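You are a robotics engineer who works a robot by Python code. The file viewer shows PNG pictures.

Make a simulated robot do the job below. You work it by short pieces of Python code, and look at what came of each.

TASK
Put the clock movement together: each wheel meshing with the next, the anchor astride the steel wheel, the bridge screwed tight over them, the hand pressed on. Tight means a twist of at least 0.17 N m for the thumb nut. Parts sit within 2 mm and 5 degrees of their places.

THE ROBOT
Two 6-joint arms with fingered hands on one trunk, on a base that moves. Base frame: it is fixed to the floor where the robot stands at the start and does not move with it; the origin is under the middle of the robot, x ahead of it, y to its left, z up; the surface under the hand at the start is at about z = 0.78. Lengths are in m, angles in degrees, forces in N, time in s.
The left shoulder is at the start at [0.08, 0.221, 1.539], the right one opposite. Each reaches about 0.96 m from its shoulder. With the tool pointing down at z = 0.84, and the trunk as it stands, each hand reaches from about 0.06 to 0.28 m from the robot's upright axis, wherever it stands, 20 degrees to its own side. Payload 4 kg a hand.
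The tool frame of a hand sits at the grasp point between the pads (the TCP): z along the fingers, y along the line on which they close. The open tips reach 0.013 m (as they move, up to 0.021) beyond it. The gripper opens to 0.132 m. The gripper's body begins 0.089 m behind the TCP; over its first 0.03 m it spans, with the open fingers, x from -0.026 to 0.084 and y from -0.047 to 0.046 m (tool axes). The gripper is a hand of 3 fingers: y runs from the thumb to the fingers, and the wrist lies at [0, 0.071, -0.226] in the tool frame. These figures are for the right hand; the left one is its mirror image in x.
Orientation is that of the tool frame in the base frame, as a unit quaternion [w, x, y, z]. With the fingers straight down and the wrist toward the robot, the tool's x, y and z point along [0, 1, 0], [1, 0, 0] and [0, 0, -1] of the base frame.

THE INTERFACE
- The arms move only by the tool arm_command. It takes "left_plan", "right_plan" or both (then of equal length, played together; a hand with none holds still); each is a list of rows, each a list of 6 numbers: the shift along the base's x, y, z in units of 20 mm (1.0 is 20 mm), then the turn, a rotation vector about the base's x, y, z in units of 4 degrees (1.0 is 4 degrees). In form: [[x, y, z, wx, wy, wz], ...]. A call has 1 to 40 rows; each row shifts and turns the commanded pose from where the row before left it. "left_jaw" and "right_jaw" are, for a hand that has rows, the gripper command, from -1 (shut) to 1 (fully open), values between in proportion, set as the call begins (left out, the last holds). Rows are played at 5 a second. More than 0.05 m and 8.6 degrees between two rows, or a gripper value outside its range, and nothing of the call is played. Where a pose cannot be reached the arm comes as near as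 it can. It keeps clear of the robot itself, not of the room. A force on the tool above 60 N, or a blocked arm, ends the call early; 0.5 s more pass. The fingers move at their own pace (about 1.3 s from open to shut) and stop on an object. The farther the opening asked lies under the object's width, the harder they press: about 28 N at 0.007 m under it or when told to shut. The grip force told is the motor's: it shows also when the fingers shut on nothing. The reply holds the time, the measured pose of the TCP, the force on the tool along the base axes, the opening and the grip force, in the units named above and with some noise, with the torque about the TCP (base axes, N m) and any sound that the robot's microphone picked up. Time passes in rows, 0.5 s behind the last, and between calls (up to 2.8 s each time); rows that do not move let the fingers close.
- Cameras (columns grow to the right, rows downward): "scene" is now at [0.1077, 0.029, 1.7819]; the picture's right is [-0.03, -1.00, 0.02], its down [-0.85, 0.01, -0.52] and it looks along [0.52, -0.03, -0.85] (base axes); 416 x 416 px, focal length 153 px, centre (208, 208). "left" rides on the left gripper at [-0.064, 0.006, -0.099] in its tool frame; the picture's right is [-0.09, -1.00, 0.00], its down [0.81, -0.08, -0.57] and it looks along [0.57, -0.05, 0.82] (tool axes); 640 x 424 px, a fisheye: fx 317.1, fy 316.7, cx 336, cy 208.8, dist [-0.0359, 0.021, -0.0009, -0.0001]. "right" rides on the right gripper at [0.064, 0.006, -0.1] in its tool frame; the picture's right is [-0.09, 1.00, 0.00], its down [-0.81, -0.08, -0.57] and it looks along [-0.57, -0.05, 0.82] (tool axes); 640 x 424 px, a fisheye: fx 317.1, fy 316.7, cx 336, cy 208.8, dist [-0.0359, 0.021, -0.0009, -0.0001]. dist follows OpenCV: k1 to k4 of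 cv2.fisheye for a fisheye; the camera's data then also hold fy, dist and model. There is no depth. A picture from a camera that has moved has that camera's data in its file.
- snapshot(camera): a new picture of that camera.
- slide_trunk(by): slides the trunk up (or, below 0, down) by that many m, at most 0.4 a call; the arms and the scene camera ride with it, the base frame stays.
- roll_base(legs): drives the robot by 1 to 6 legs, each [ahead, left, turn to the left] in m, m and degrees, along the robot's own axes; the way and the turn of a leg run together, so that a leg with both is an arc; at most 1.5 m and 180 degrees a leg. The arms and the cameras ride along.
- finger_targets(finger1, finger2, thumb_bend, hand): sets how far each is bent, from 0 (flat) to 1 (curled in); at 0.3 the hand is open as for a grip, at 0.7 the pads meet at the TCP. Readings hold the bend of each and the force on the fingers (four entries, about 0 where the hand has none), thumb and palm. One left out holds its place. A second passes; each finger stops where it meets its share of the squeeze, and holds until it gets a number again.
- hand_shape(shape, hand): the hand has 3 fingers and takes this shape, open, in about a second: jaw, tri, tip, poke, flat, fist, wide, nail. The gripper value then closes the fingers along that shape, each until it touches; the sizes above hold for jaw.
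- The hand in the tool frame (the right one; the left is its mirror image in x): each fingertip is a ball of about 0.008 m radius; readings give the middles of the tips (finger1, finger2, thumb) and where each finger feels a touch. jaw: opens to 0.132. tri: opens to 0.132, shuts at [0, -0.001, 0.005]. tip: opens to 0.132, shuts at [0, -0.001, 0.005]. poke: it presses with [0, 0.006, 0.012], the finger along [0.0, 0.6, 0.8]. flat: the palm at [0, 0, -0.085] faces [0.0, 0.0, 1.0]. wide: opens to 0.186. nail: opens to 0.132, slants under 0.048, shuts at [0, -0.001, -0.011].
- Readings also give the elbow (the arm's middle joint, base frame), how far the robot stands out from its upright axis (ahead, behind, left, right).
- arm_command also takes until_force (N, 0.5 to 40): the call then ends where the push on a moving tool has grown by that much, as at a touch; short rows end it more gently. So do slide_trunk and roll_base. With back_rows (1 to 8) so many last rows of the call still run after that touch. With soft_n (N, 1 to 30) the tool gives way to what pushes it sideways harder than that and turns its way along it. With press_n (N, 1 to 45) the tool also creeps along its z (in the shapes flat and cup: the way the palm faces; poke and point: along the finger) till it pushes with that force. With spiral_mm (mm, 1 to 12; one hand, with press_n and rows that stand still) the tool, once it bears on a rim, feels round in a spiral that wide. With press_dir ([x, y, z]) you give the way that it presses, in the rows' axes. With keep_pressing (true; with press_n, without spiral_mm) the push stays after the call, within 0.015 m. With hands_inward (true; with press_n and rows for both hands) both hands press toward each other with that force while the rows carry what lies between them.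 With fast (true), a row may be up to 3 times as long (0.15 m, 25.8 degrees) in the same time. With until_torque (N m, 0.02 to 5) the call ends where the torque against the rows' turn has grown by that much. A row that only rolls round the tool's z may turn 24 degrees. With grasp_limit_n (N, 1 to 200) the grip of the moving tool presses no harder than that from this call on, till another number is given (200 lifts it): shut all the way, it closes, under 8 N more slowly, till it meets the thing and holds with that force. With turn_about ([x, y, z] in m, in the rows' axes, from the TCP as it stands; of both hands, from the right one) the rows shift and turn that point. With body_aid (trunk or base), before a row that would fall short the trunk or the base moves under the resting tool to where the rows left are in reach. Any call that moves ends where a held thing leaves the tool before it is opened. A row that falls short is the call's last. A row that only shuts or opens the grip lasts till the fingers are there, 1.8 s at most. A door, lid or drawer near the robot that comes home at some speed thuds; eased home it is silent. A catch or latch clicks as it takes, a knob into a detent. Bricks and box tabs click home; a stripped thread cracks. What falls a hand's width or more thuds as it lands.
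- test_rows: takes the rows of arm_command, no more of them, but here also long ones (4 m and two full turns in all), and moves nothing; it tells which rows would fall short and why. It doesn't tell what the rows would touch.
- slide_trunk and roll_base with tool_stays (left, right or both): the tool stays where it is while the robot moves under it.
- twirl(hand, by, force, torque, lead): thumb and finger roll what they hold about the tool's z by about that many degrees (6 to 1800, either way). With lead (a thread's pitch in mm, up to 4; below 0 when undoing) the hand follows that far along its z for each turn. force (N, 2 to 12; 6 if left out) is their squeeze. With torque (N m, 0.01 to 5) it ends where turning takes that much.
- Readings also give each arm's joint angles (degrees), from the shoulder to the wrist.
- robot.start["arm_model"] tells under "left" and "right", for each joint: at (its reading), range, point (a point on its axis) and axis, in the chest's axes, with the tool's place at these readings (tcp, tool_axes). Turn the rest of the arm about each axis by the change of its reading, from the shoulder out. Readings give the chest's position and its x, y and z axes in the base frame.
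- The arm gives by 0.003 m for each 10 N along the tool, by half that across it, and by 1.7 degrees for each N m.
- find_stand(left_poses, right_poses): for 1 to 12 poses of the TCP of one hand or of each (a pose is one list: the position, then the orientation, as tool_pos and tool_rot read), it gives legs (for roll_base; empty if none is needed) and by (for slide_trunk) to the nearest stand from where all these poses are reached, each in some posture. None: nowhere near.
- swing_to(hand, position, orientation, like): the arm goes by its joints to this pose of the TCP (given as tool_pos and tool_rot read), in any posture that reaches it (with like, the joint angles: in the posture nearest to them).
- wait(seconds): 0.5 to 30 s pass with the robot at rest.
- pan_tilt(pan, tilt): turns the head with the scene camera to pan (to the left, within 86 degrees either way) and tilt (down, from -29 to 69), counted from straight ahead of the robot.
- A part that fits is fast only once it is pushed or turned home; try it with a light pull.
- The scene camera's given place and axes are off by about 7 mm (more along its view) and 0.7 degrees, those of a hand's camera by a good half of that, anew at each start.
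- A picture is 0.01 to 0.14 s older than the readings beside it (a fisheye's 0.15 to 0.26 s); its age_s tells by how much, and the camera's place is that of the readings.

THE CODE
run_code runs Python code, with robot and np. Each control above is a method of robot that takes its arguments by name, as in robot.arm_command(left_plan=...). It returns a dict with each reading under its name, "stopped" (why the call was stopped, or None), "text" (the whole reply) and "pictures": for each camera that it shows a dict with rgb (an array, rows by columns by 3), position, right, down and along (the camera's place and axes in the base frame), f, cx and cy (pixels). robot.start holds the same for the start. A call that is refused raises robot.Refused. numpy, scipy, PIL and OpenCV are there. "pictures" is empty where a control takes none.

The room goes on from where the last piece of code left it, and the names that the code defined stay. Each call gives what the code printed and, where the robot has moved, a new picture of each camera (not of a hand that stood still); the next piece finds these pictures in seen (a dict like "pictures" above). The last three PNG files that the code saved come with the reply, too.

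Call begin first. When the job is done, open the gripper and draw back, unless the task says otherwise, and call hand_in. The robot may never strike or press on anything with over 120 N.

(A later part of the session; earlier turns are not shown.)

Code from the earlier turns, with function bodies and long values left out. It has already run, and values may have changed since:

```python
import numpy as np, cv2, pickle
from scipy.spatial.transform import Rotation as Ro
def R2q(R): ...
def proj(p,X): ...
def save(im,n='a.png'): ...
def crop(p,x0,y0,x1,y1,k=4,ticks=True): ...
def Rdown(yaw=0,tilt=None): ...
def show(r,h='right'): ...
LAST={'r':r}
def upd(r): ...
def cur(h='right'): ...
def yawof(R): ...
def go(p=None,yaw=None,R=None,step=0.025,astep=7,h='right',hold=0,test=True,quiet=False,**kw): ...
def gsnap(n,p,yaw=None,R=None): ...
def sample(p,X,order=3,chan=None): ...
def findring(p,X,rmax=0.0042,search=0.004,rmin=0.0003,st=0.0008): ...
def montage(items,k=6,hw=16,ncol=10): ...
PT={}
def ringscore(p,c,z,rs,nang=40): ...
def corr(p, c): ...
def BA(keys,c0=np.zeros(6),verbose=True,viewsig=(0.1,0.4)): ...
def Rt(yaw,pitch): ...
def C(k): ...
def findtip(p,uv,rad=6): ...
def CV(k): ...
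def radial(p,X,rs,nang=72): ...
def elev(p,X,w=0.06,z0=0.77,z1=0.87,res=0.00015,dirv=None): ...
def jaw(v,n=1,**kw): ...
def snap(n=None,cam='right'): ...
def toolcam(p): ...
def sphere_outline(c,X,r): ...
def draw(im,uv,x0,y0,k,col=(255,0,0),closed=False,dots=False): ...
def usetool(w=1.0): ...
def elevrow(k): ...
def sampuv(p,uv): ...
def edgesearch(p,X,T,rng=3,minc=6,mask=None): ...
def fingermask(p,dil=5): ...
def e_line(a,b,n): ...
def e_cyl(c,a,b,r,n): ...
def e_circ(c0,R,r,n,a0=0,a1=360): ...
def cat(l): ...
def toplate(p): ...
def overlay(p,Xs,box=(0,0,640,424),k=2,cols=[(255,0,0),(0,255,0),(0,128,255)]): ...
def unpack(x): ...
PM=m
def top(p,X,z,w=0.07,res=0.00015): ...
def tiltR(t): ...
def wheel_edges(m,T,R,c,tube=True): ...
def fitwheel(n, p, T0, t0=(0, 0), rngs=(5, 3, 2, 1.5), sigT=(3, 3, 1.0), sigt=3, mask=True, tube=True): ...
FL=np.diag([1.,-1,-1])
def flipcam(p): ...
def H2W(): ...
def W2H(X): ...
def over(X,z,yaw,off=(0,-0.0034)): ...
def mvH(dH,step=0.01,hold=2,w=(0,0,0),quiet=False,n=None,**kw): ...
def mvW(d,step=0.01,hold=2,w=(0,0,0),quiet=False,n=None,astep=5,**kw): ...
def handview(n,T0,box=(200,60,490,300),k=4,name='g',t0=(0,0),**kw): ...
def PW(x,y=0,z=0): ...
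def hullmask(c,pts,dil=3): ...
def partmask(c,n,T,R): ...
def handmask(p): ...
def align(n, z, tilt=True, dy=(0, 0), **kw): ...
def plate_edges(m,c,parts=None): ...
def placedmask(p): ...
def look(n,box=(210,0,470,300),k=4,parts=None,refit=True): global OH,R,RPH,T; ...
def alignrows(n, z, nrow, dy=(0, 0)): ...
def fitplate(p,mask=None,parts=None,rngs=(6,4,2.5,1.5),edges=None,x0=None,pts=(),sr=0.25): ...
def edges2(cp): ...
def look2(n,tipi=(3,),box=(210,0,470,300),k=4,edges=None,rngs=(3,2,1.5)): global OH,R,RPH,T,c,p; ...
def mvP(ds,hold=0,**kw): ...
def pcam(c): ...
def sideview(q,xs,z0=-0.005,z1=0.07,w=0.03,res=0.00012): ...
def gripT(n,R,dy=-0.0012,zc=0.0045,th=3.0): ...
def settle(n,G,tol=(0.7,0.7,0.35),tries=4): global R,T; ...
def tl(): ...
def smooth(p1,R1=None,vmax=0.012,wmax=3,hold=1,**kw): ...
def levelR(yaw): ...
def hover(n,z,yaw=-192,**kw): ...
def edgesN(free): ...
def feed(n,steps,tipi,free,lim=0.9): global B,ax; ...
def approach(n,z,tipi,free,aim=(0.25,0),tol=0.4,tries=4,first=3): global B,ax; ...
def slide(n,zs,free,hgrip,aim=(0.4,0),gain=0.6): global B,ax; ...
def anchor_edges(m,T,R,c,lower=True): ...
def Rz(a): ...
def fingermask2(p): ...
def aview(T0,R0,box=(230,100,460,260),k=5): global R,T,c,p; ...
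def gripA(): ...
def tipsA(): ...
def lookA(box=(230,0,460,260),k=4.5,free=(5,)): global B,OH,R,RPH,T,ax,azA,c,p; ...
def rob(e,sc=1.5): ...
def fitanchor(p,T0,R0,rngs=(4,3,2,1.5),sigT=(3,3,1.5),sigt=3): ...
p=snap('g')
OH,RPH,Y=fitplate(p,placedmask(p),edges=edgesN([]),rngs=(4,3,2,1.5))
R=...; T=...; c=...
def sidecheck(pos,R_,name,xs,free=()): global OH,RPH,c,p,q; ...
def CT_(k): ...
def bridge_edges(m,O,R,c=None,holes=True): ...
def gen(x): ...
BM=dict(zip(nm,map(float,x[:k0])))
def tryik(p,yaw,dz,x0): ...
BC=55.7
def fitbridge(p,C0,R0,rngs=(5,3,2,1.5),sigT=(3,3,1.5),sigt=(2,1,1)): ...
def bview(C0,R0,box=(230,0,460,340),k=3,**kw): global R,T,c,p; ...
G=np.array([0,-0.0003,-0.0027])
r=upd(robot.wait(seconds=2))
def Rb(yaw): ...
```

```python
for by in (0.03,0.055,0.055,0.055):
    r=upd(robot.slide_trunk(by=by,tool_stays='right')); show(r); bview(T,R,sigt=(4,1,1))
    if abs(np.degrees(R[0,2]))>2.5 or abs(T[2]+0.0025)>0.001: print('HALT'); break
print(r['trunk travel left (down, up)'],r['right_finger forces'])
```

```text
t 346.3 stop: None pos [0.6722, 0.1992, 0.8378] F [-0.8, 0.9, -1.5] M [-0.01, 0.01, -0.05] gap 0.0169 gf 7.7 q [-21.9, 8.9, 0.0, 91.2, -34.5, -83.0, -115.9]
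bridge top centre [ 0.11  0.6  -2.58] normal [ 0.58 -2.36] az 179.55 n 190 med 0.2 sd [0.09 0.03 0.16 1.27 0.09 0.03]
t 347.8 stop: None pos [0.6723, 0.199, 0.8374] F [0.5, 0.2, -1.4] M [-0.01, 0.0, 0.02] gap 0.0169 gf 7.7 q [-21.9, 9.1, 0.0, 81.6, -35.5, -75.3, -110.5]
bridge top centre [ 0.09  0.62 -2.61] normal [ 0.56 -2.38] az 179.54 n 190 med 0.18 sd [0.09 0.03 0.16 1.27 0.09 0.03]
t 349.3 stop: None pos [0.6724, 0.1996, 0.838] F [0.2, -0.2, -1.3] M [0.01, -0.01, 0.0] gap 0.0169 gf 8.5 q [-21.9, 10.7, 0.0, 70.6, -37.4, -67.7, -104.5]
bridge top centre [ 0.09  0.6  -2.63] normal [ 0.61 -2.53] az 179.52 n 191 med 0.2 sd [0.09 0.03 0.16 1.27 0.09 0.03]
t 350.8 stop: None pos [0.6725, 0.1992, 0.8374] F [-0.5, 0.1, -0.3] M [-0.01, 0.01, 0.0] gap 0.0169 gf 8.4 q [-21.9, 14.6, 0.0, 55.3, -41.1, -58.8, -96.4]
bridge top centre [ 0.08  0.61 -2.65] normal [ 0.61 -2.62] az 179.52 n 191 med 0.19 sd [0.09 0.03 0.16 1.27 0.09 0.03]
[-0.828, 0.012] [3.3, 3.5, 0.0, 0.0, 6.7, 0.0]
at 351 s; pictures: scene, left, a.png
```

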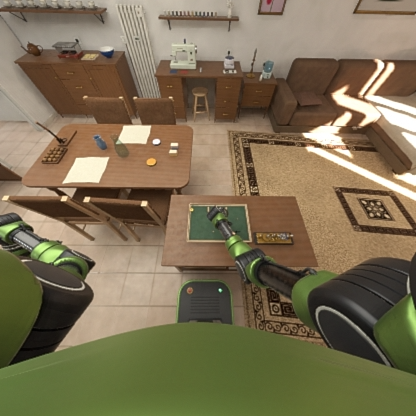

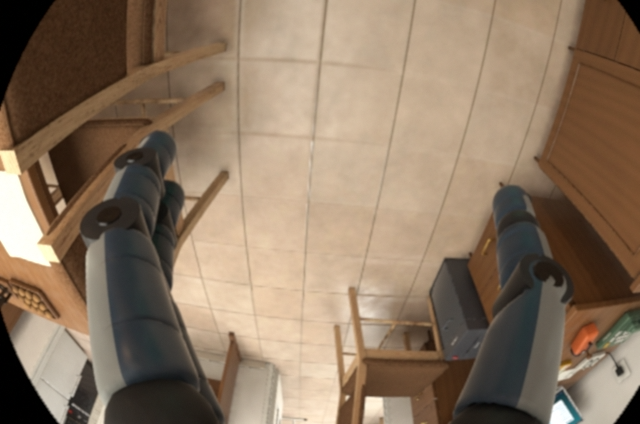

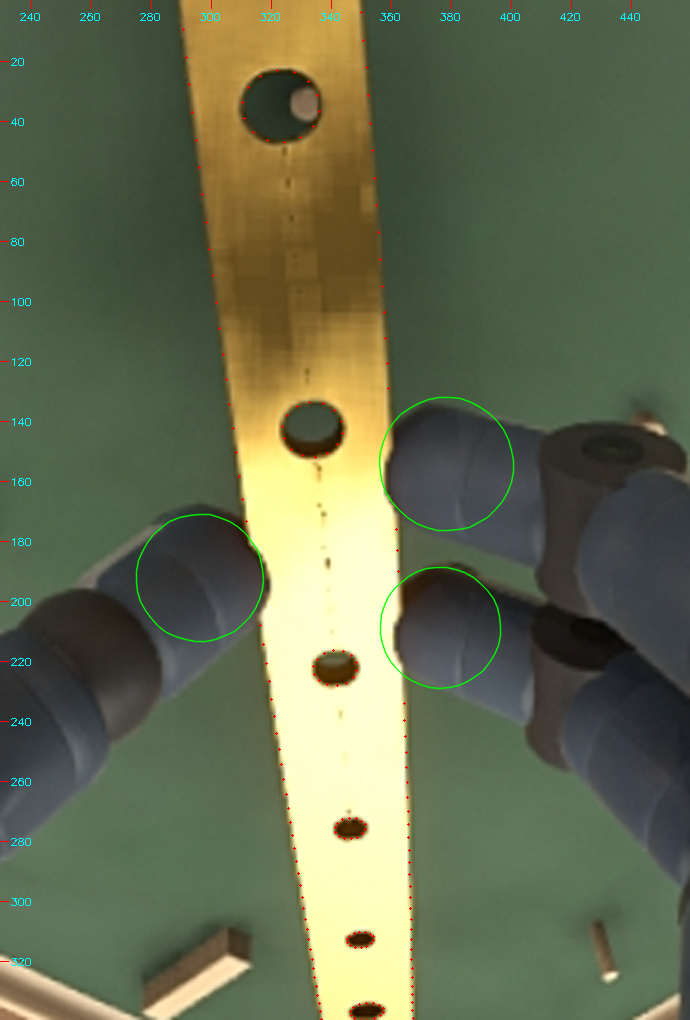

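```python
def okb(): return abs(np.degrees(R[0,2]))<2.5 and abs(T[2]+0.0025)<0.0012
for pt,yw in (([0.65,0.17,0.85],80),([0.62,0.11,0.875],40),([0.57,-0.02,0.886],5)):
    smooth(pt,Rb(yw),vmax=0.008,wmax=2.2); bview(T,R,sigt=(4,1,1))
    if not okb(): print('HALT'); break
else:
    smooth(np.r_[PW(BC)[:2],0.884],Rb(-11.8),vmax=0.008,wmax=2.2,hold=2); bview(T,R,sigt=(4,1,1))
```

```text
t 356.9 stop: None pos [0.6477, 0.1709, 0.8507] F [0.8, 1.0, -1.3] M [-0.03, -0.01, 0.0] gap 0.0169 gf 7.9 q [-18.9, 17.4, 0.0, 53.5, -36.1, -85.0, -64.6]
  >> right joints allow a turn about the tool's z of: [250.0, -90.0]
bridge top centre [ 0.07  0.57 -2.72] normal [ 0.53 -2.49] az 179.52 n 191 med 0.23 sd [0.1  0.03 0.17 1.28 0.1  0.03]
t 362.2 stop: None pos [0.6199, 0.1087, 0.8755] F [1.1, 0.5, -0.5] M [-0.02, 0.01, 0.01] gap 0.0169 gf 8.3 q [-8.5, 16.8, 0.0, 58.9, -25.5, -104.1, -43.0]
  >> right joints allow a turn about the tool's z of: [220.0, -120.0]
bridge top centre [ 0.17  0.55 -2.7 ] normal [ 0.51 -2.53] az 179.47 n 190 med 0.23 sd [0.1  0.03 0.18 1.31 0.1  0.03]
t 367.2 stop: None pos [0.5712, -0.0184, 0.8855] F [0.8, 0.3, -2.0] M [-0.01, 0.0, -0.03] gap 0.0169 gf 7.6 q [11.7, 16.7, 0.0, 60.9, -18.4, -110.8, -29.9]
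  >> right joints allow a turn about the tool's z of: [210.0, -140.0]
bridge top centre [ 0.25  0.6  -2.63] normal [ 0.48 -2.59] az 179.44 n 189 med 0.21 sd [0.09 0.03 0.17 1.3  0.1  0.03]
t 372.5 stop: None pos [0.5104, -0.1423, 0.8836] F [1.1, -0.3, -2.1] M [0.01, -0.01, 0.0] gap 0.0169 gf 7.9 q [29.9, 21.8, 0.0, 52.9, -18.9, -107.7, -30.4]
  >> right joints allow a turn about the tool's z of: [210.0, -140.0]
bridge top centre [ 0.03  0.64 -3.14] normal [ 0.73 -1.73] az 179.47 n 187 med 0.23 sd [0.1  0.03 0.19 1.33 0.1  0.03]
at 373 s; pictures: scene, right, a.png
```

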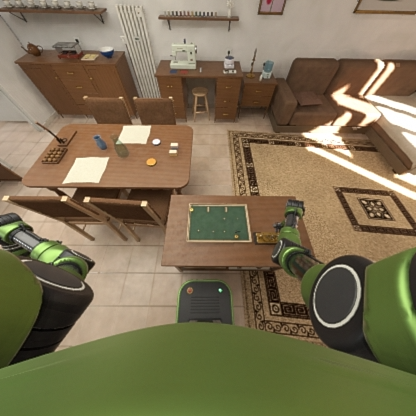

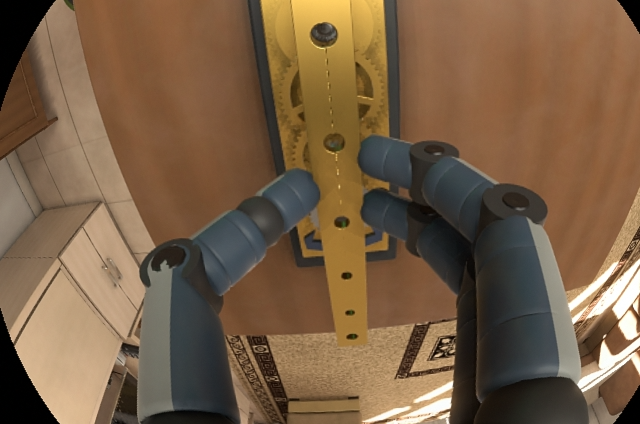

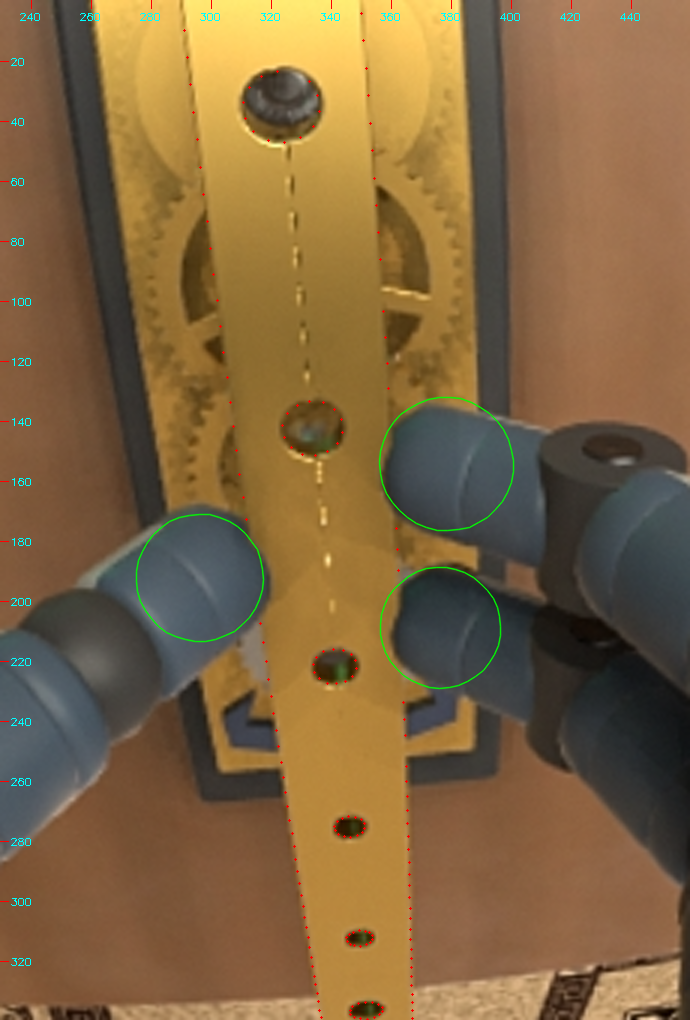

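```python
TB=np.array([0.15,0.58,-2.66])/1000; RB=tiltR([2.4,0.52])@Rz(179.46)
def edgesB(cp):
    m=PM; mm=0.001; Q=np.array([[m['x0'],m['y0'],0],[m['x1'],m['y0'],0],[m['x1'],m['y1'],0],[m['x0'],m['y1'],0]])*mm
    L=[e_line(Q[i],Q[(i+1)%4],n) for i,n in enumerate((90,40,90,25))]
    L.append(e_circ(np.array([0,0,0.015]),np.eye(3),0.025,30))
    L.append(e_circ(np.array([PM['a2']/1000,0,0.0198]),np.eye(3),0.0219,30))
    return cat(L)
def lookB(box=(230,0,460,300),k=4,refit=True):
    global T,R,OH,RPH,p,c,D,W
    p=snap('g'); T,R,X,c=fitbridge(p,TB,RB,rngs=(3,2,1.5),sigT=(1,1,0.1),sigt=(0.3,0.3,1))
    Q=np.array([[BM[a]-BC,s_*9.0,z] for a in('x0','x1') for s_ in(-1,1) for z in(0,-4)])/1000@R.T+T
    pts=np.vstack([e_line(Q[i],Q[i+4],30)[0] for i in range(4)]); pts=pts[proj(c,pts)[:,1]>-40]
    OH,RPH,Y=fitplate(p,hullmask(c,pts,2),edges=edgesB,rngs=(5,3,2,1.5))
    hole=lambda h: RPH.T@(T+R@np.array([PM.get(h,0)-BC,0,-4])/1000-OH)*1000-[PM.get(h,0),0,0]
    D=RPH.T@(T+R@np.array([0,0,-0.004])-OH)*1000-[BC,0,0]; W=np.degrees(Ro.from_matrix(RPH.T@R).as_rotvec())
    print('under centre',D.round(2),'rot',W.round(2),'sL',hole('sL').round(2),'sR',hole('sR').round(2))
    a1=np.vstack([e_circ(OH+RPH@np.array([0,0,z])/1000,RPH,r_/1000,24)[0] for z,r_ in((52.5,2.4),(51.5,3.3))])
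    save(overlay(c,[X,Y],box,k)); save(np.hstack([overlay(c,[a1],(300,10,350,60),12),crop(c,300,10,350,60,12)]),'b.png')
lookB()
```

```text
bridge top centre [ 0.25  0.62 -2.71] normal [ 0.53 -2.39] az 179.47 n 188 med 0.23 sd [0.07 0.03 0.09 0.29 0.07 0.03]
plate d [0.21 0.06 0.04 0.04 0.29 0.69] sd [0.19 0.13 0.06 0.33 0.3  0.24] n 139 med 0.27 []
under centre [ 1.44 -0.65 79.19] rot [-0.2  -0.59  0.12] sL [ 1.45 -0.86 78.16] sR [ 1.44 -0.43 80.22]
at 373 s; pictures: a.png, b.png
```

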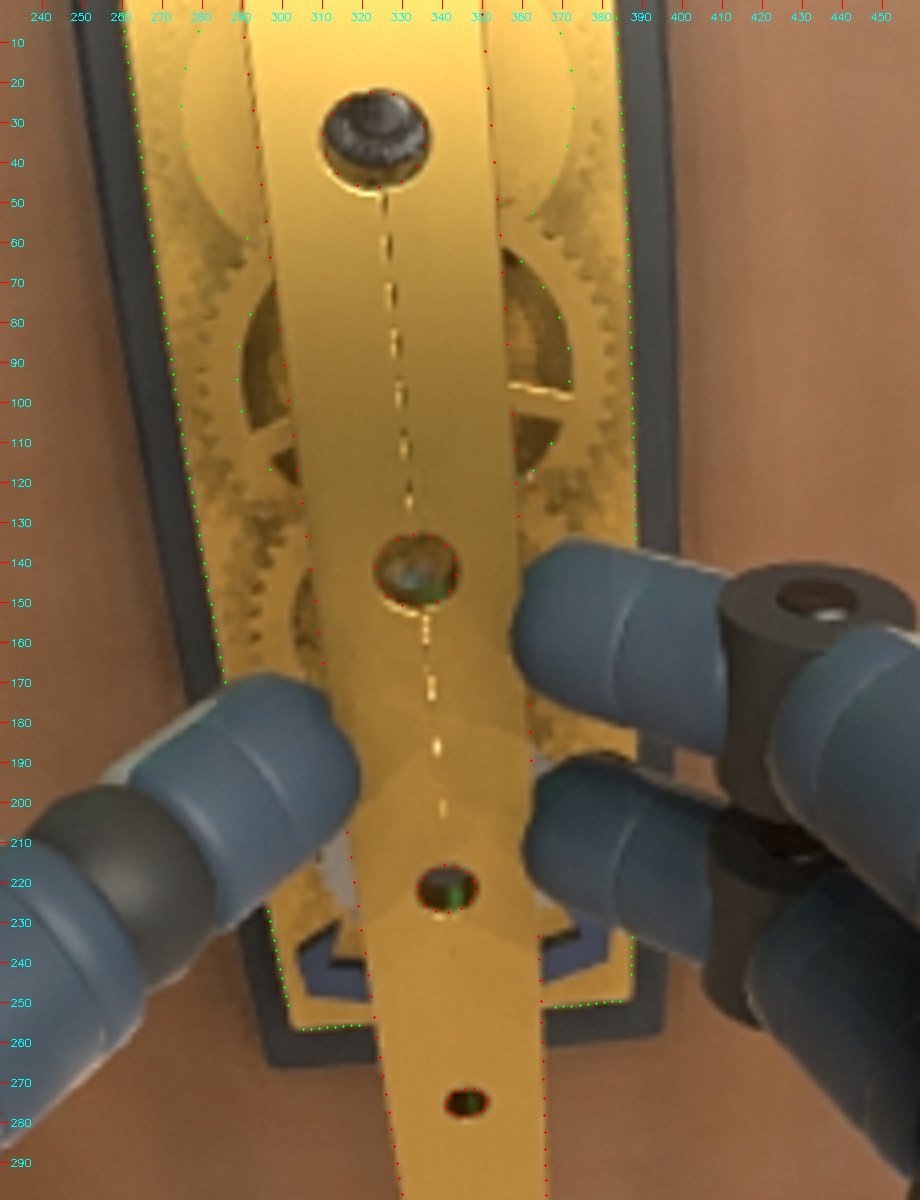

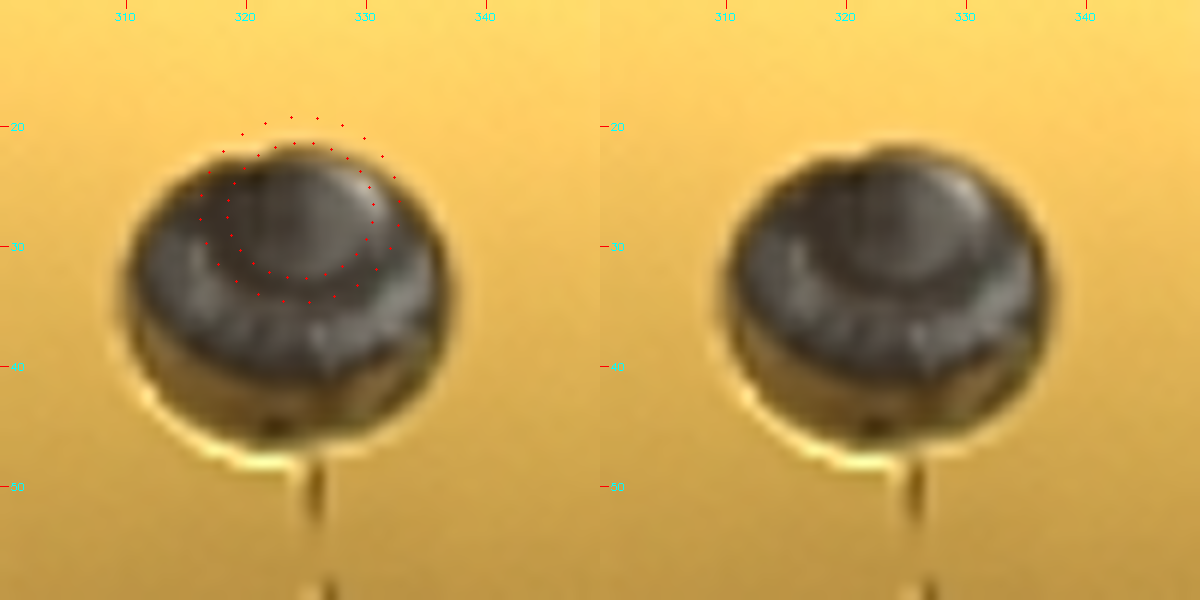

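```python
def alignB(z,g=1.0,rot=(1,1,1),**kw):
    w=-np.radians(W)*np.array(rot)*g; wH=RPH@w
    U=T+R@np.array([0,0,-0.004]); d=RPH@np.array([-D[0]*g,-D[1]*g,z-D[2]])/1000
    d=d+U-Ro.from_rotvec(wH).as_matrix()@U
    return mvH(d,w=np.degrees(wH),step=0.003,**kw)
alignB(68,quiet=True); lookB()
for i in range(6):
    if max(abs(D[0]),abs(D[1])+abs(W[2])*1.75)<0.4 and abs(W[1])<0.3 and D[2]<64.6: break
    alignB(63.8,g=0.8,rot=(0.3,1,1),quiet=True); lookB()
```

```text
bridge top centre [ 0.29  0.59 -2.73] normal [ 0.63 -2.39] az 179.45 n 189 med 0.26 sd [0.07 0.03 0.09 0.29 0.07 0.03]
plate d [ 0.29 -0.19  0.09 -0.38  0.17 -0.19] sd [0.18 0.12 0.06 0.29 0.25 0.22] n 146 med 0.29 []
under centre [-0.03 -0.53 67.95] rot [ 0.1  -0.09 -0.35] sL [-0.03  0.08 67.8 ] sR [-0.04 -1.14 68.11]
bridge top centre [ 0.25  0.58 -2.71] normal [ 0.52 -2.41] az 179.44 n 191 med 0.23 sd [0.06 0.03 0.09 0.29 0.07 0.03]
plate d [ 0.24  0.    0.1   0.72 -0.5  -0.06] sd [0.18 0.11 0.05 0.28 0.24 0.21] n 145 med 0.27 []
under centre [ 0.02 -0.6  63.9 ] rot [ 0.04  0.2  -0.36] sL [ 0.02  0.03 64.25] sR [ 0.02 -1.23 63.54]
bridge top centre [ 0.27  0.54 -2.72] normal [ 0.49 -2.41] az 179.39 n 191 med 0.26 sd [0.06 0.03 0.09 0.29 0.07 0.03]
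plate d [ 0.19  0.05  0.12  0.02 -0.43 -0.41] sd [0.18 0.11 0.05 0.27 0.23 0.21] n 146 med 0.26 []
under centre [ 0.15 -0.12 63.96] rot [0.07 0.2  0.06] sL [ 0.15 -0.24 64.3 ] sR [ 0.15 -0.01 63.62]
at 376 s; pictures: scene, right, a.png, b.png
```

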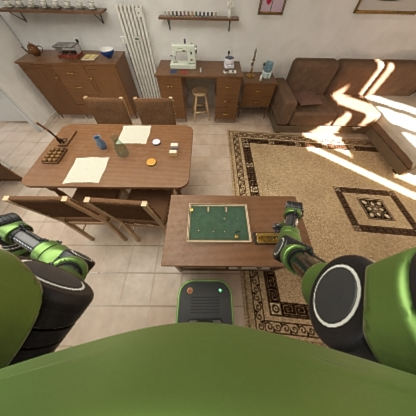

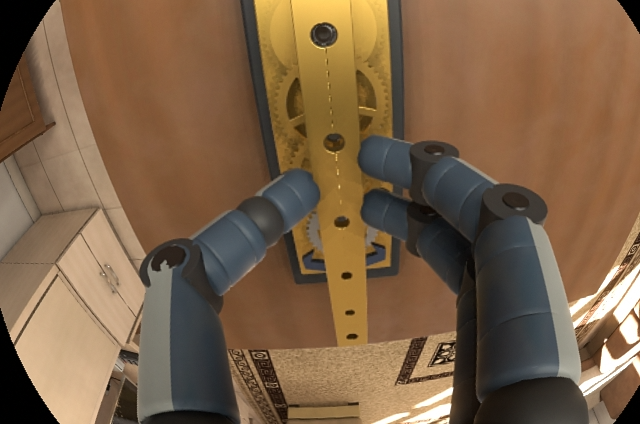

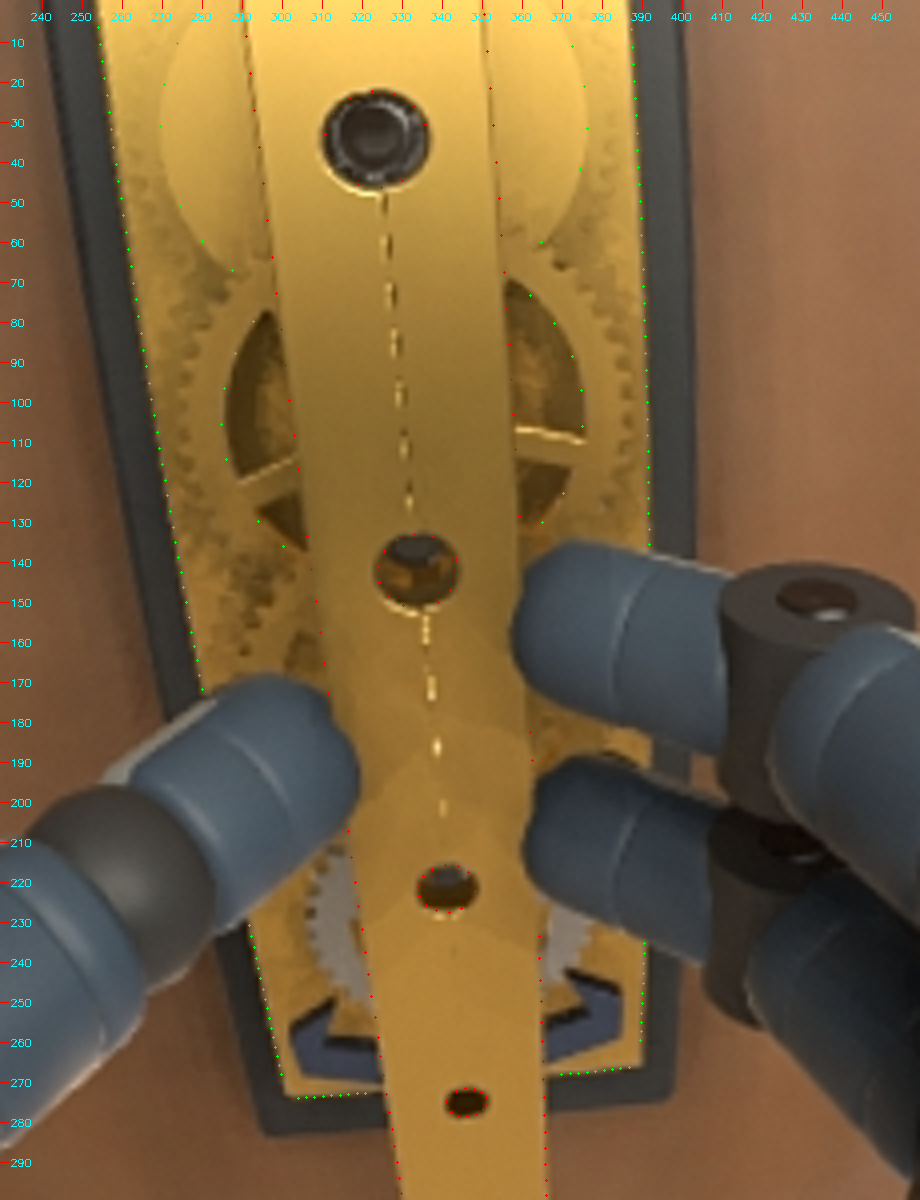

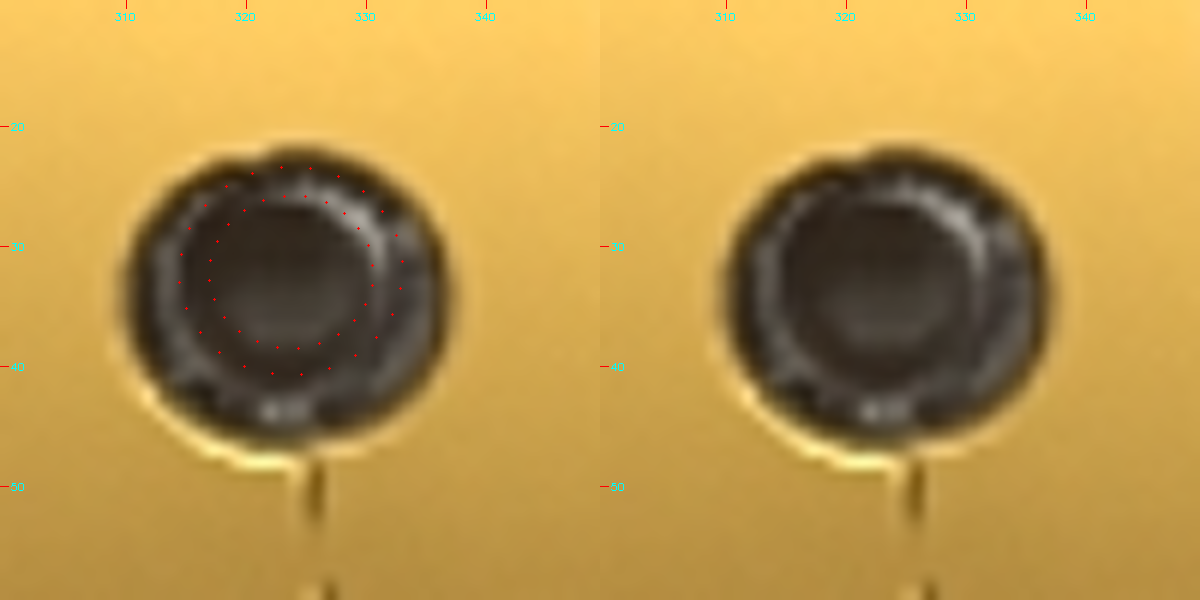

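```python
r=mvP([(0,0,-1.0)]*6,hold=2,until_force=3)
_=fitbridge(snap('g'),TB,RB,sigt=(1,2,1)); lookB()
```

```text
t 377.5 stop: None pos [0.5124, -0.1415, 0.8613] F [-0.5, 0.6, -1.3] M [0.0, 0.03, 0.0] gap 0.0169 gf 7.6 q [30.1, 24.3, 0.0, 45.1, -17.9, -102.8, -29.2]
  >> right joints allow a turn about the tool's z of: [210.0, -140.0]
[3.2, 3.5, 0.1, 0.0, 6.7, 0.1]
bridge top centre [ 0.15  0.58 -3.  ] normal [ 0.7  -2.51] az 179.42 n 188 med 0.24 sd [0.09 0.03 0.18 0.82 0.1  0.03]
bridge top centre [ 0.29  0.57 -2.71] normal [ 0.57 -2.41] az 179.42 n 188 med 0.23 sd [0.07 0.03 0.09 0.29 0.07 0.03]
plate d [ 0.14  0.07  0.12 -0.1  -0.6  -0.03] sd [0.18 0.11 0.05 0.25 0.21 0.2 ] n 148 med 0.32 []
under centre [-0.01  0.3  57.59] rot [0.02 0.14 0.09] sL [-0.01  0.14 57.84] sR [-0.01  0.46 57.33]
at 378 s; pictures: scene, right, a.png, b.png
```

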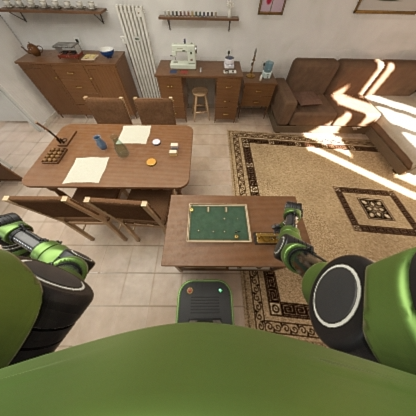

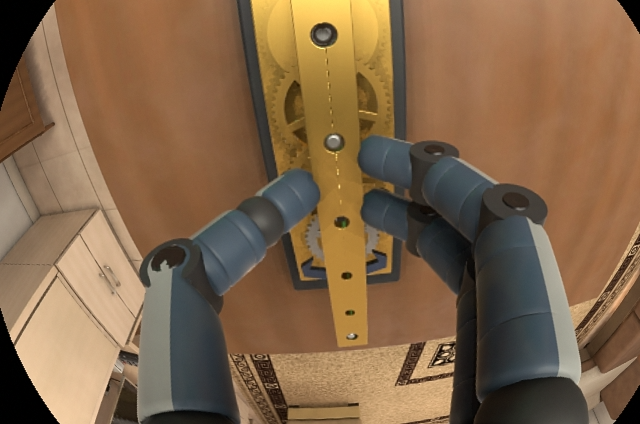

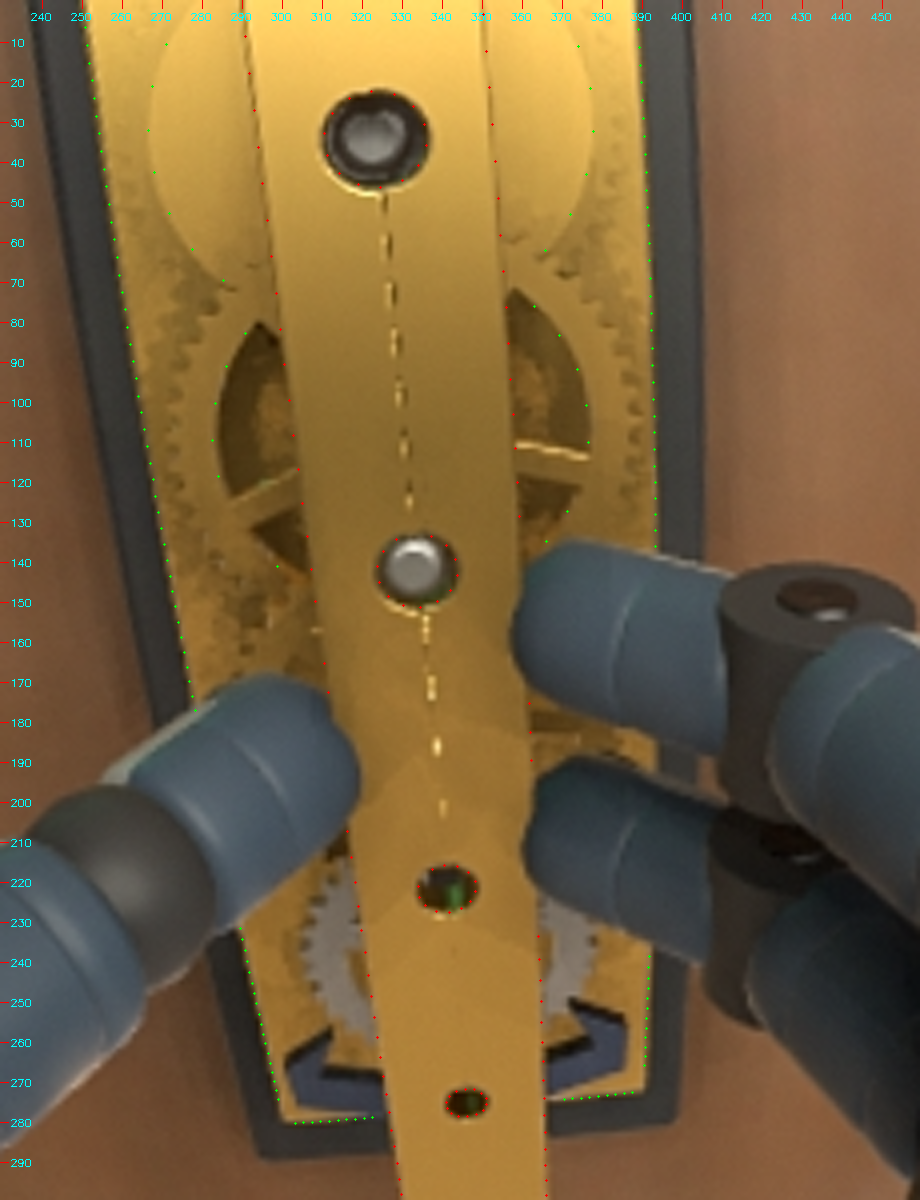

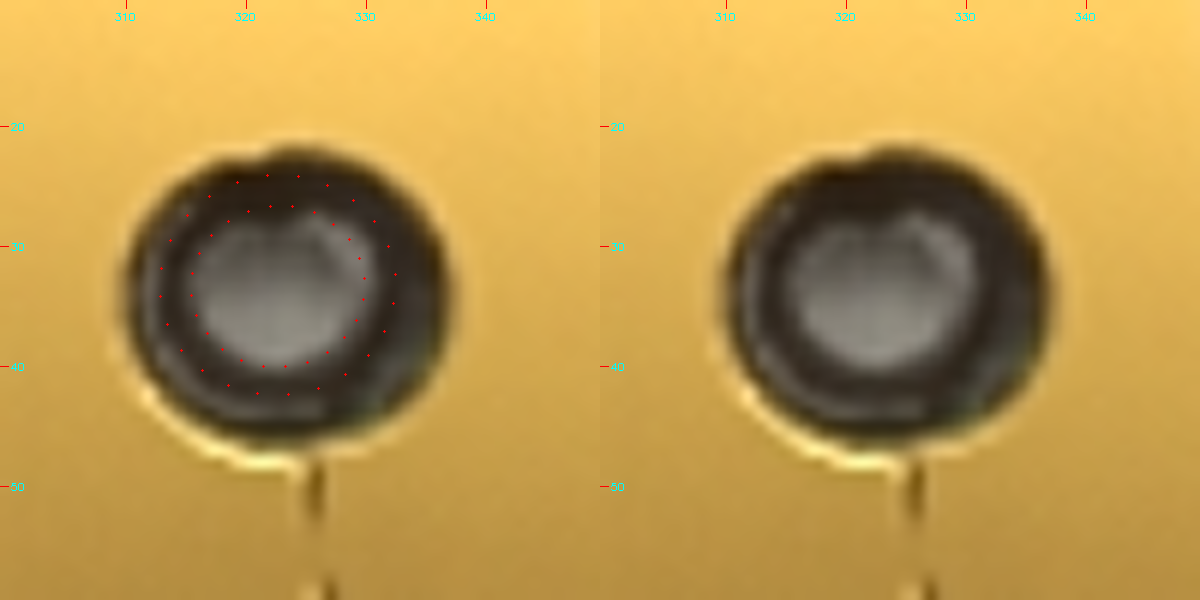

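```python
r=mvP([(0.05,-0.2,-1.0)]+[(0,0,-1.0)]*6,hold=2,until_force=3)
T1,R1=fitbridge(snap('g'),TB,RB,sigt=(1,2,1))[:2]; lookB()
if r['stopped'] is None and abs(np.degrees(R1[0,2])-0.6)<0.8:
    r=mvP([(0,0,-0.6)]*8,hold=2,until_force=2.5)
    _=fitbridge(snap('g'),TB,RB,sigt=(1,2,1)); lookB()
```

```text
t 379.5 stop: None pos [0.5127, -0.1417, 0.8536] F [-0.6, 0.4, -0.9] M [0.0, -0.03, 0.02] gap 0.0169 gf 7.9 q [30.1, 25.7, 0.0, 41.1, -17.7, -100.2, -28.4]
  >> right joints allow a turn about the tool's z of: [210.0, -140.0]
[3.1, 3.3, 0.0, 0.0, 6.9, 0.0]
bridge top centre [ 0.15  0.67 -3.47] normal [ 1.15 -2.61] az 179.43 n 188 med 0.3 sd [0.1  0.03 0.18 0.88 0.12 0.03]
bridge top centre [ 0.41  0.62 -2.76] normal [ 0.69 -2.43] az 179.4 n 182 med 0.29 sd [0.07 0.03 0.09 0.29 0.08 0.03]
plate d [ 0.2   0.11  0.12 -0.15 -0.75 -0.35] sd [0.18 0.11 0.05 0.22 0.19 0.18] n 148 med 0.3 []
under centre [-0.05  0.43 50.14] rot [0.06 0.07 0.06] sL [-0.05  0.32 50.26] sR [-0.05  0.54 50.02]
t 381.8 stop: stopped in row 9 (right hand): the force on the tool changed by as much as was asked; the commanded pose now lies on the row's line, as far along as the tool got pos [0.511, -0.1415, 0.8514] F [-1.4, -2.0, 0.0] M [-0.02, -0.01, -0.05] gap 0.0155 gf 7.9 q [30.0, 25.9, 0.0, 40.3, -17.6, -99.7, -28.1]
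  >> right joints allow a turn about the tool's z of: [210.0, -140.0]
  >> stopped in row 9 (right hand): the force on the tool changed by as much as was asked; the commanded pose now lies on the row's line, as far along as the tool got
[3.4, 3.0, 0.0, 0.0, 6.5, 0.0]
bridge top centre [-0.07  0.56 -3.34] normal [ 1.02 -2.34] az 179.44 n 190 med 0.34 sd [0.09 0.03 0.18 0.82 0.1  0.03]
bridge top centre [ 0.14  0.56 -2.75] normal [ 0.72 -2.39] az 179.47 n 190 med 0.34 sd [0.07 0.03 0.09 0.29 0.07 0.03]
plate d [ 0.31  0.19  0.02 -0.97  0.7   0.  ] sd [0.18 0.13 0.05 0.22 0.19 0.18] n 136 med 0.26 []
under centre [-0.46  0.25 47.67] rot [0.22 0.12 0.08] sL [-0.46  0.12 47.87] sR [-0.46  0.38 47.47]
at 382 s; pictures: scene, right, a.png, b.png
```

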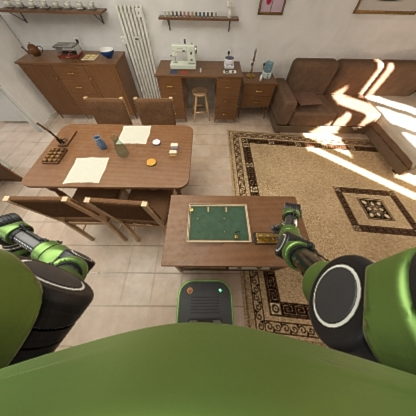

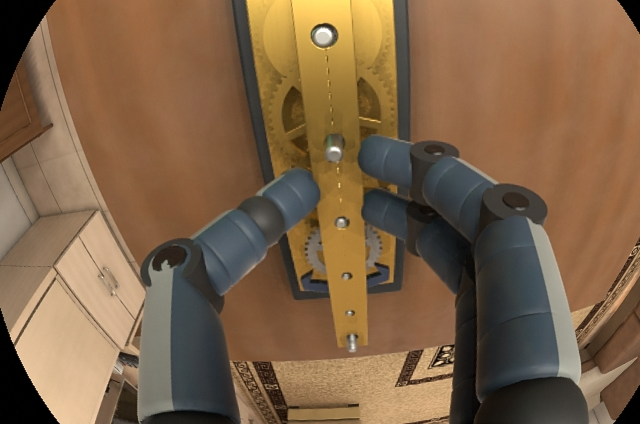

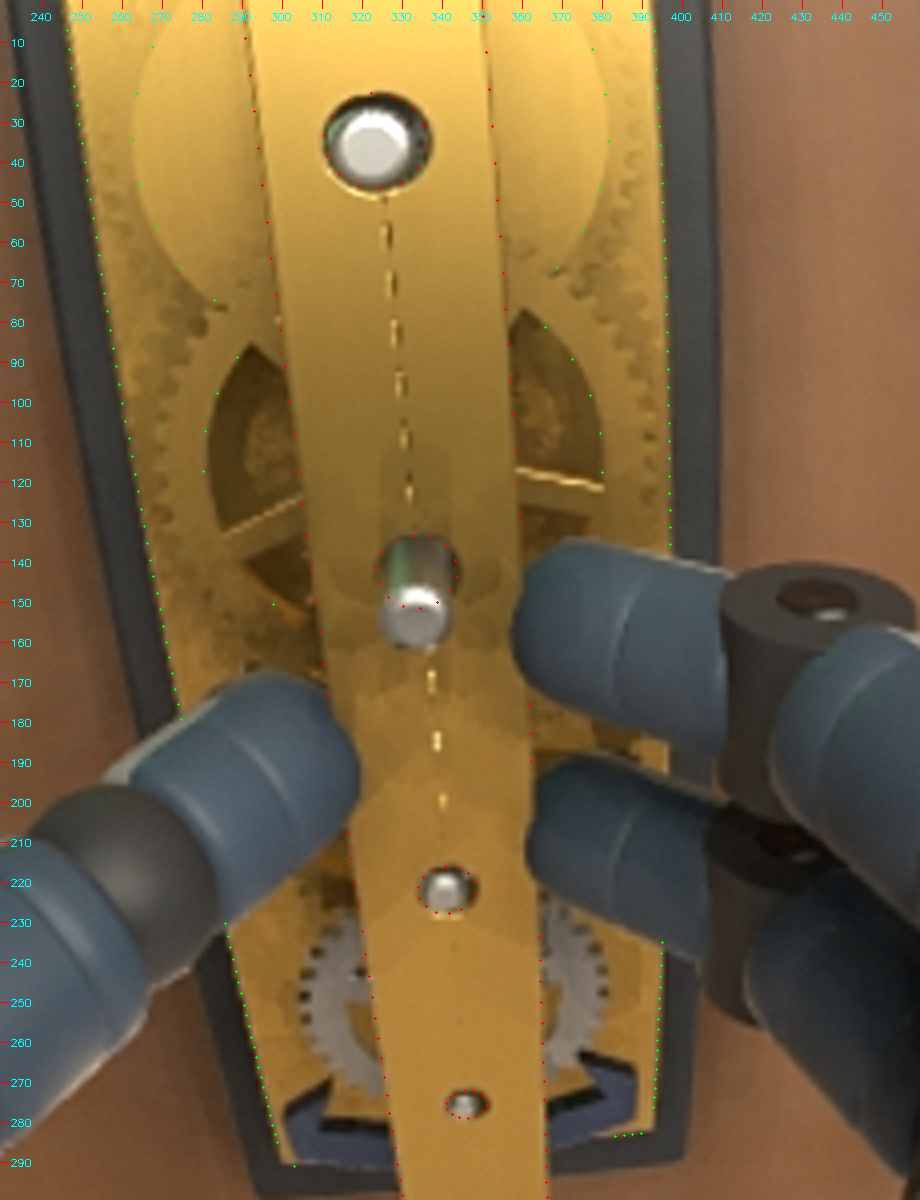

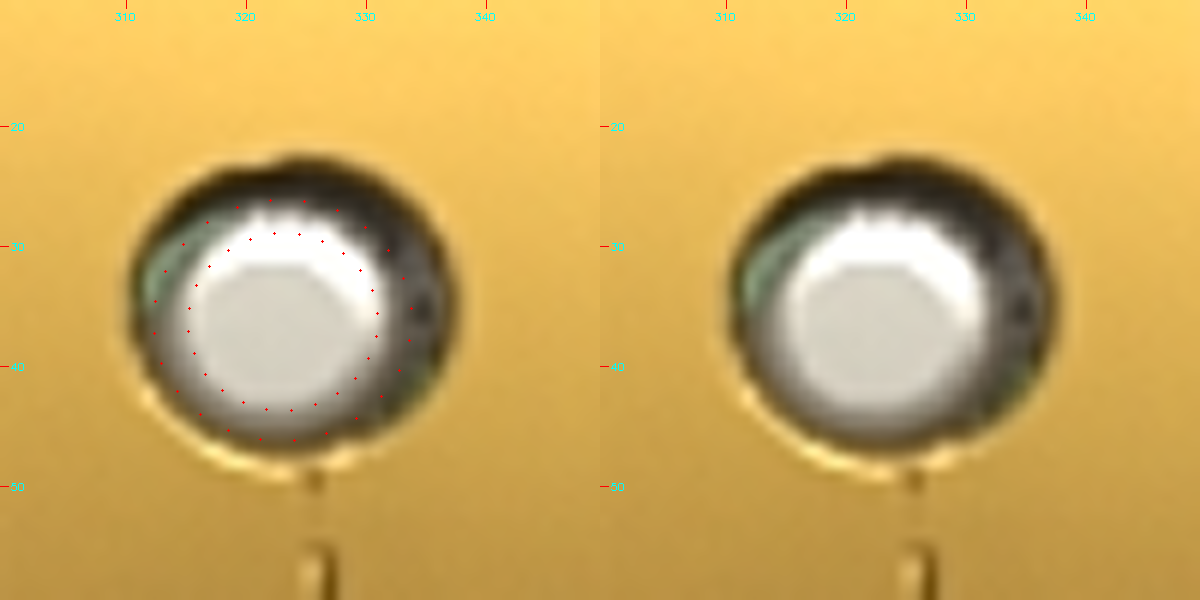

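```python
r=jaw(-0.5,n=3); show(r)
mvW([0,0,0.028],step=0.007)
p=snap('g'); T,R,X,c=fitbridge(p,TB-[0,0,0.028],RB,sigT=(2,2,2),sigt=(0.5,1,1))
Q=np.array([[BM[a]-BC,s_*9.0,z] for a in('x0','x1') for s_ in(-1,1) for z in(0,-4)])/1000@R.T+T
pts=np.vstack([e_line(Q[i],Q[i+4],30)[0] for i in range(4)]); pts=pts[proj(c,pts)[:,1]>-40]
OH,RPH,Y=fitplate(p,hullmask(c,pts,2),edges=edgesB,rngs=(5,3,2,1.5))
print(RPH.T@(T-OH)*1000,np.degrees(Ro.from_matrix(RPH.T@R).as_rotvec()))
save(crop(p,230,0,460,340,3.2))
```

```text
t 383.3 stop: None pos [0.511, -0.142, 0.8509] F [0.3, -0.1, 0.2] M [0.02, -0.01, 0.02] gap 0.0321 gf 0.0 q [30.0, 26.1, 0.0, 39.8, -17.7, -99.5, -28.1]
  >> right joints allow a turn about the tool's z of: [210.0, -140.0]
t 384.8 stop: None pos [0.5127, -0.1418, 0.8806] F [-0.6, 0.0, 0.7] M [-0.01, -0.04, 0.02] gap 0.032 gf 0.0 q [30.0, 22.5, 0.0, 51.0, -18.2, -106.7, -30.5]
  >> right joints allow a turn about the tool's z of: [210.0, -140.0]
bridge top centre [ -0.4    1.45 -31.97] normal [ 1.09 -2.4 ] az 179.4 n 203 med 0.3 sd [0.1  0.03 0.25 0.48 0.15 0.03]
plate d [ 0.11  0.1   0.12 -0.86 -1.1   0.46] sd [0.18 0.11 0.05 0.26 0.28 0.22] n 176 med 0.28 []
[55.4745  0.5104 51.1008] [ 0.0089 -0.3497  0.0461]
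at 385 s; pictures: scene, right, a.png
```

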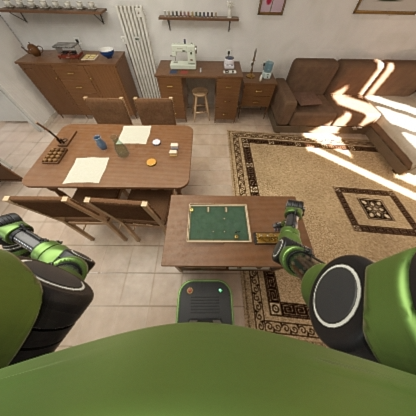

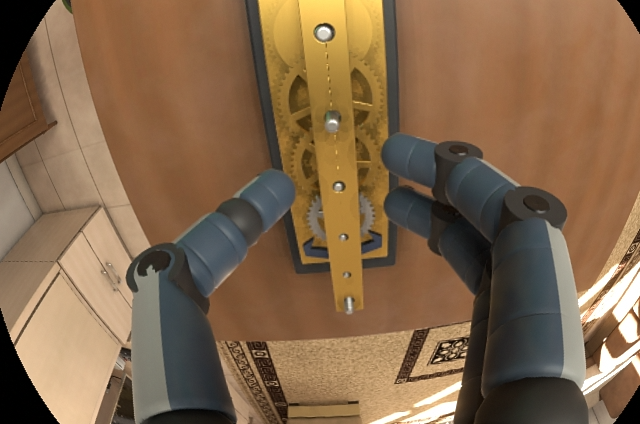

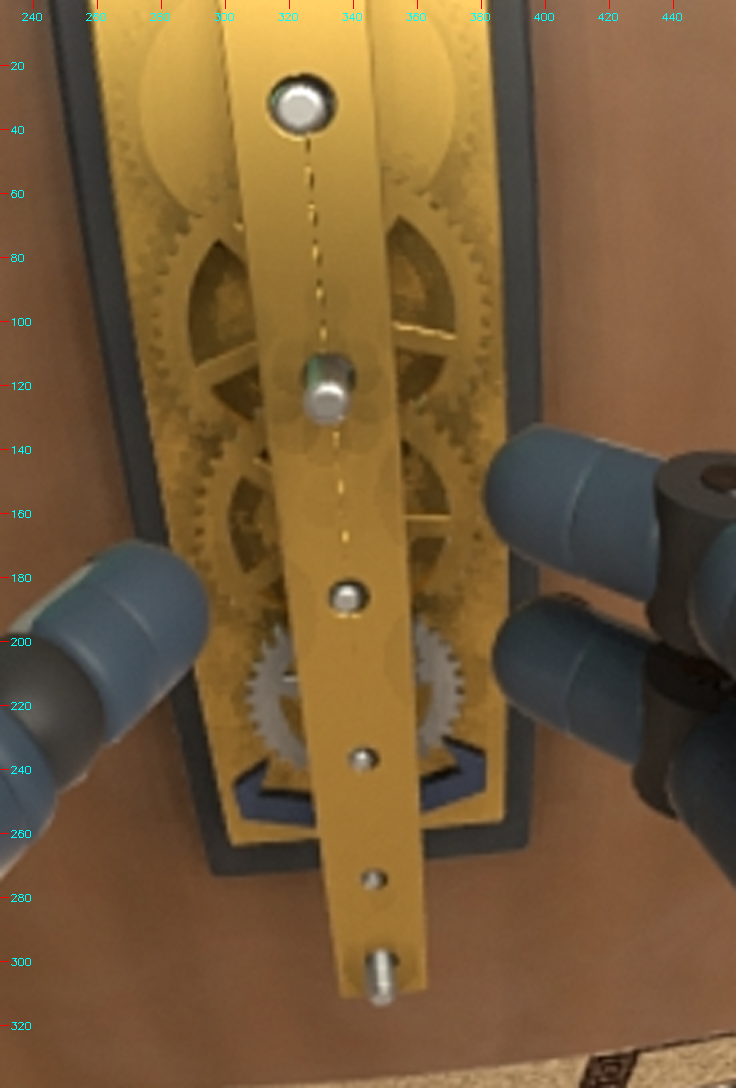

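```python
go([0.55,-0.02,0.89],20)
r=jaw(-0.35,n=1)
go(over(PT['nut2'],0.86,78,(0,-0.0027)),R=Rb(78),hold=0)
go(over(PT['nut2'],0.826,78,(0,-0.0027)),R=Rb(78),hold=2,step=0.012)
p=snap('n1'); c=flipcam(p)
NM=dict(R=12.,rh=3.3,h=13.5)
def nut_edges(m,T,R,c):
    ax=R[:,2]; mm=0.001; w=R.T@(c-T); az=np.degrees(np.arctan2(w[1],w[0]))
    return cat([e_circ(T,R,m['R']*mm,48),e_circ(T,R,m['rh']*mm,16),e_circ(T-ax*m['h']*mm,R,m['R']*mm,20,az-65,az+65),e_cyl(c,T-ax*0.002,T-ax*(m['h']-2)*mm,m['R']*mm,5)])
save(overlay(c,[nut_edges(NM,W2H(PT['nut2']),H2W()[1].T,c['position'])[0]],(290,110,400,210),10))
```

```text
t 387.1 stop: None pos [0.5487, -0.0191, 0.8885] F [-0.1, 0.1, -0.2] M [0.0, -0.01, 0.01] gap 0.032 gf 0.0 q [10.5, 12.5, 0.0, 66.6, -27.1, -108.8, -44.2]
  >> right joints allow a turn about the tool's z of: [20.0, -120.0]
t 390.3 stop: None pos [0.573, 0.101, 0.8593] F [-0.3, 0.7, 0.1] M [-0.01, 0.01, -0.01] gap 0.0424 gf 0.1 q [-9.8, 3.4, 0.0, 73.6, -37.4, -85.9, -73.9]
  >> right joints allow a turn about the tool's z of: [260.0, -80.0]
t 391.3 stop: None pos [0.5718, 0.0982, 0.8276] F [0.4, -0.6, -0.5] M [0.0, -0.01, -0.01] gap 0.0424 gf 0.0 q [-9.6, 5.5, 0.0, 65.1, -37.8, -80.8, -70.2]
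  >> right joints allow a turn about the tool's z of: [260.0, -80.0]
at 391 s; pictures: scene, right, a.png
```

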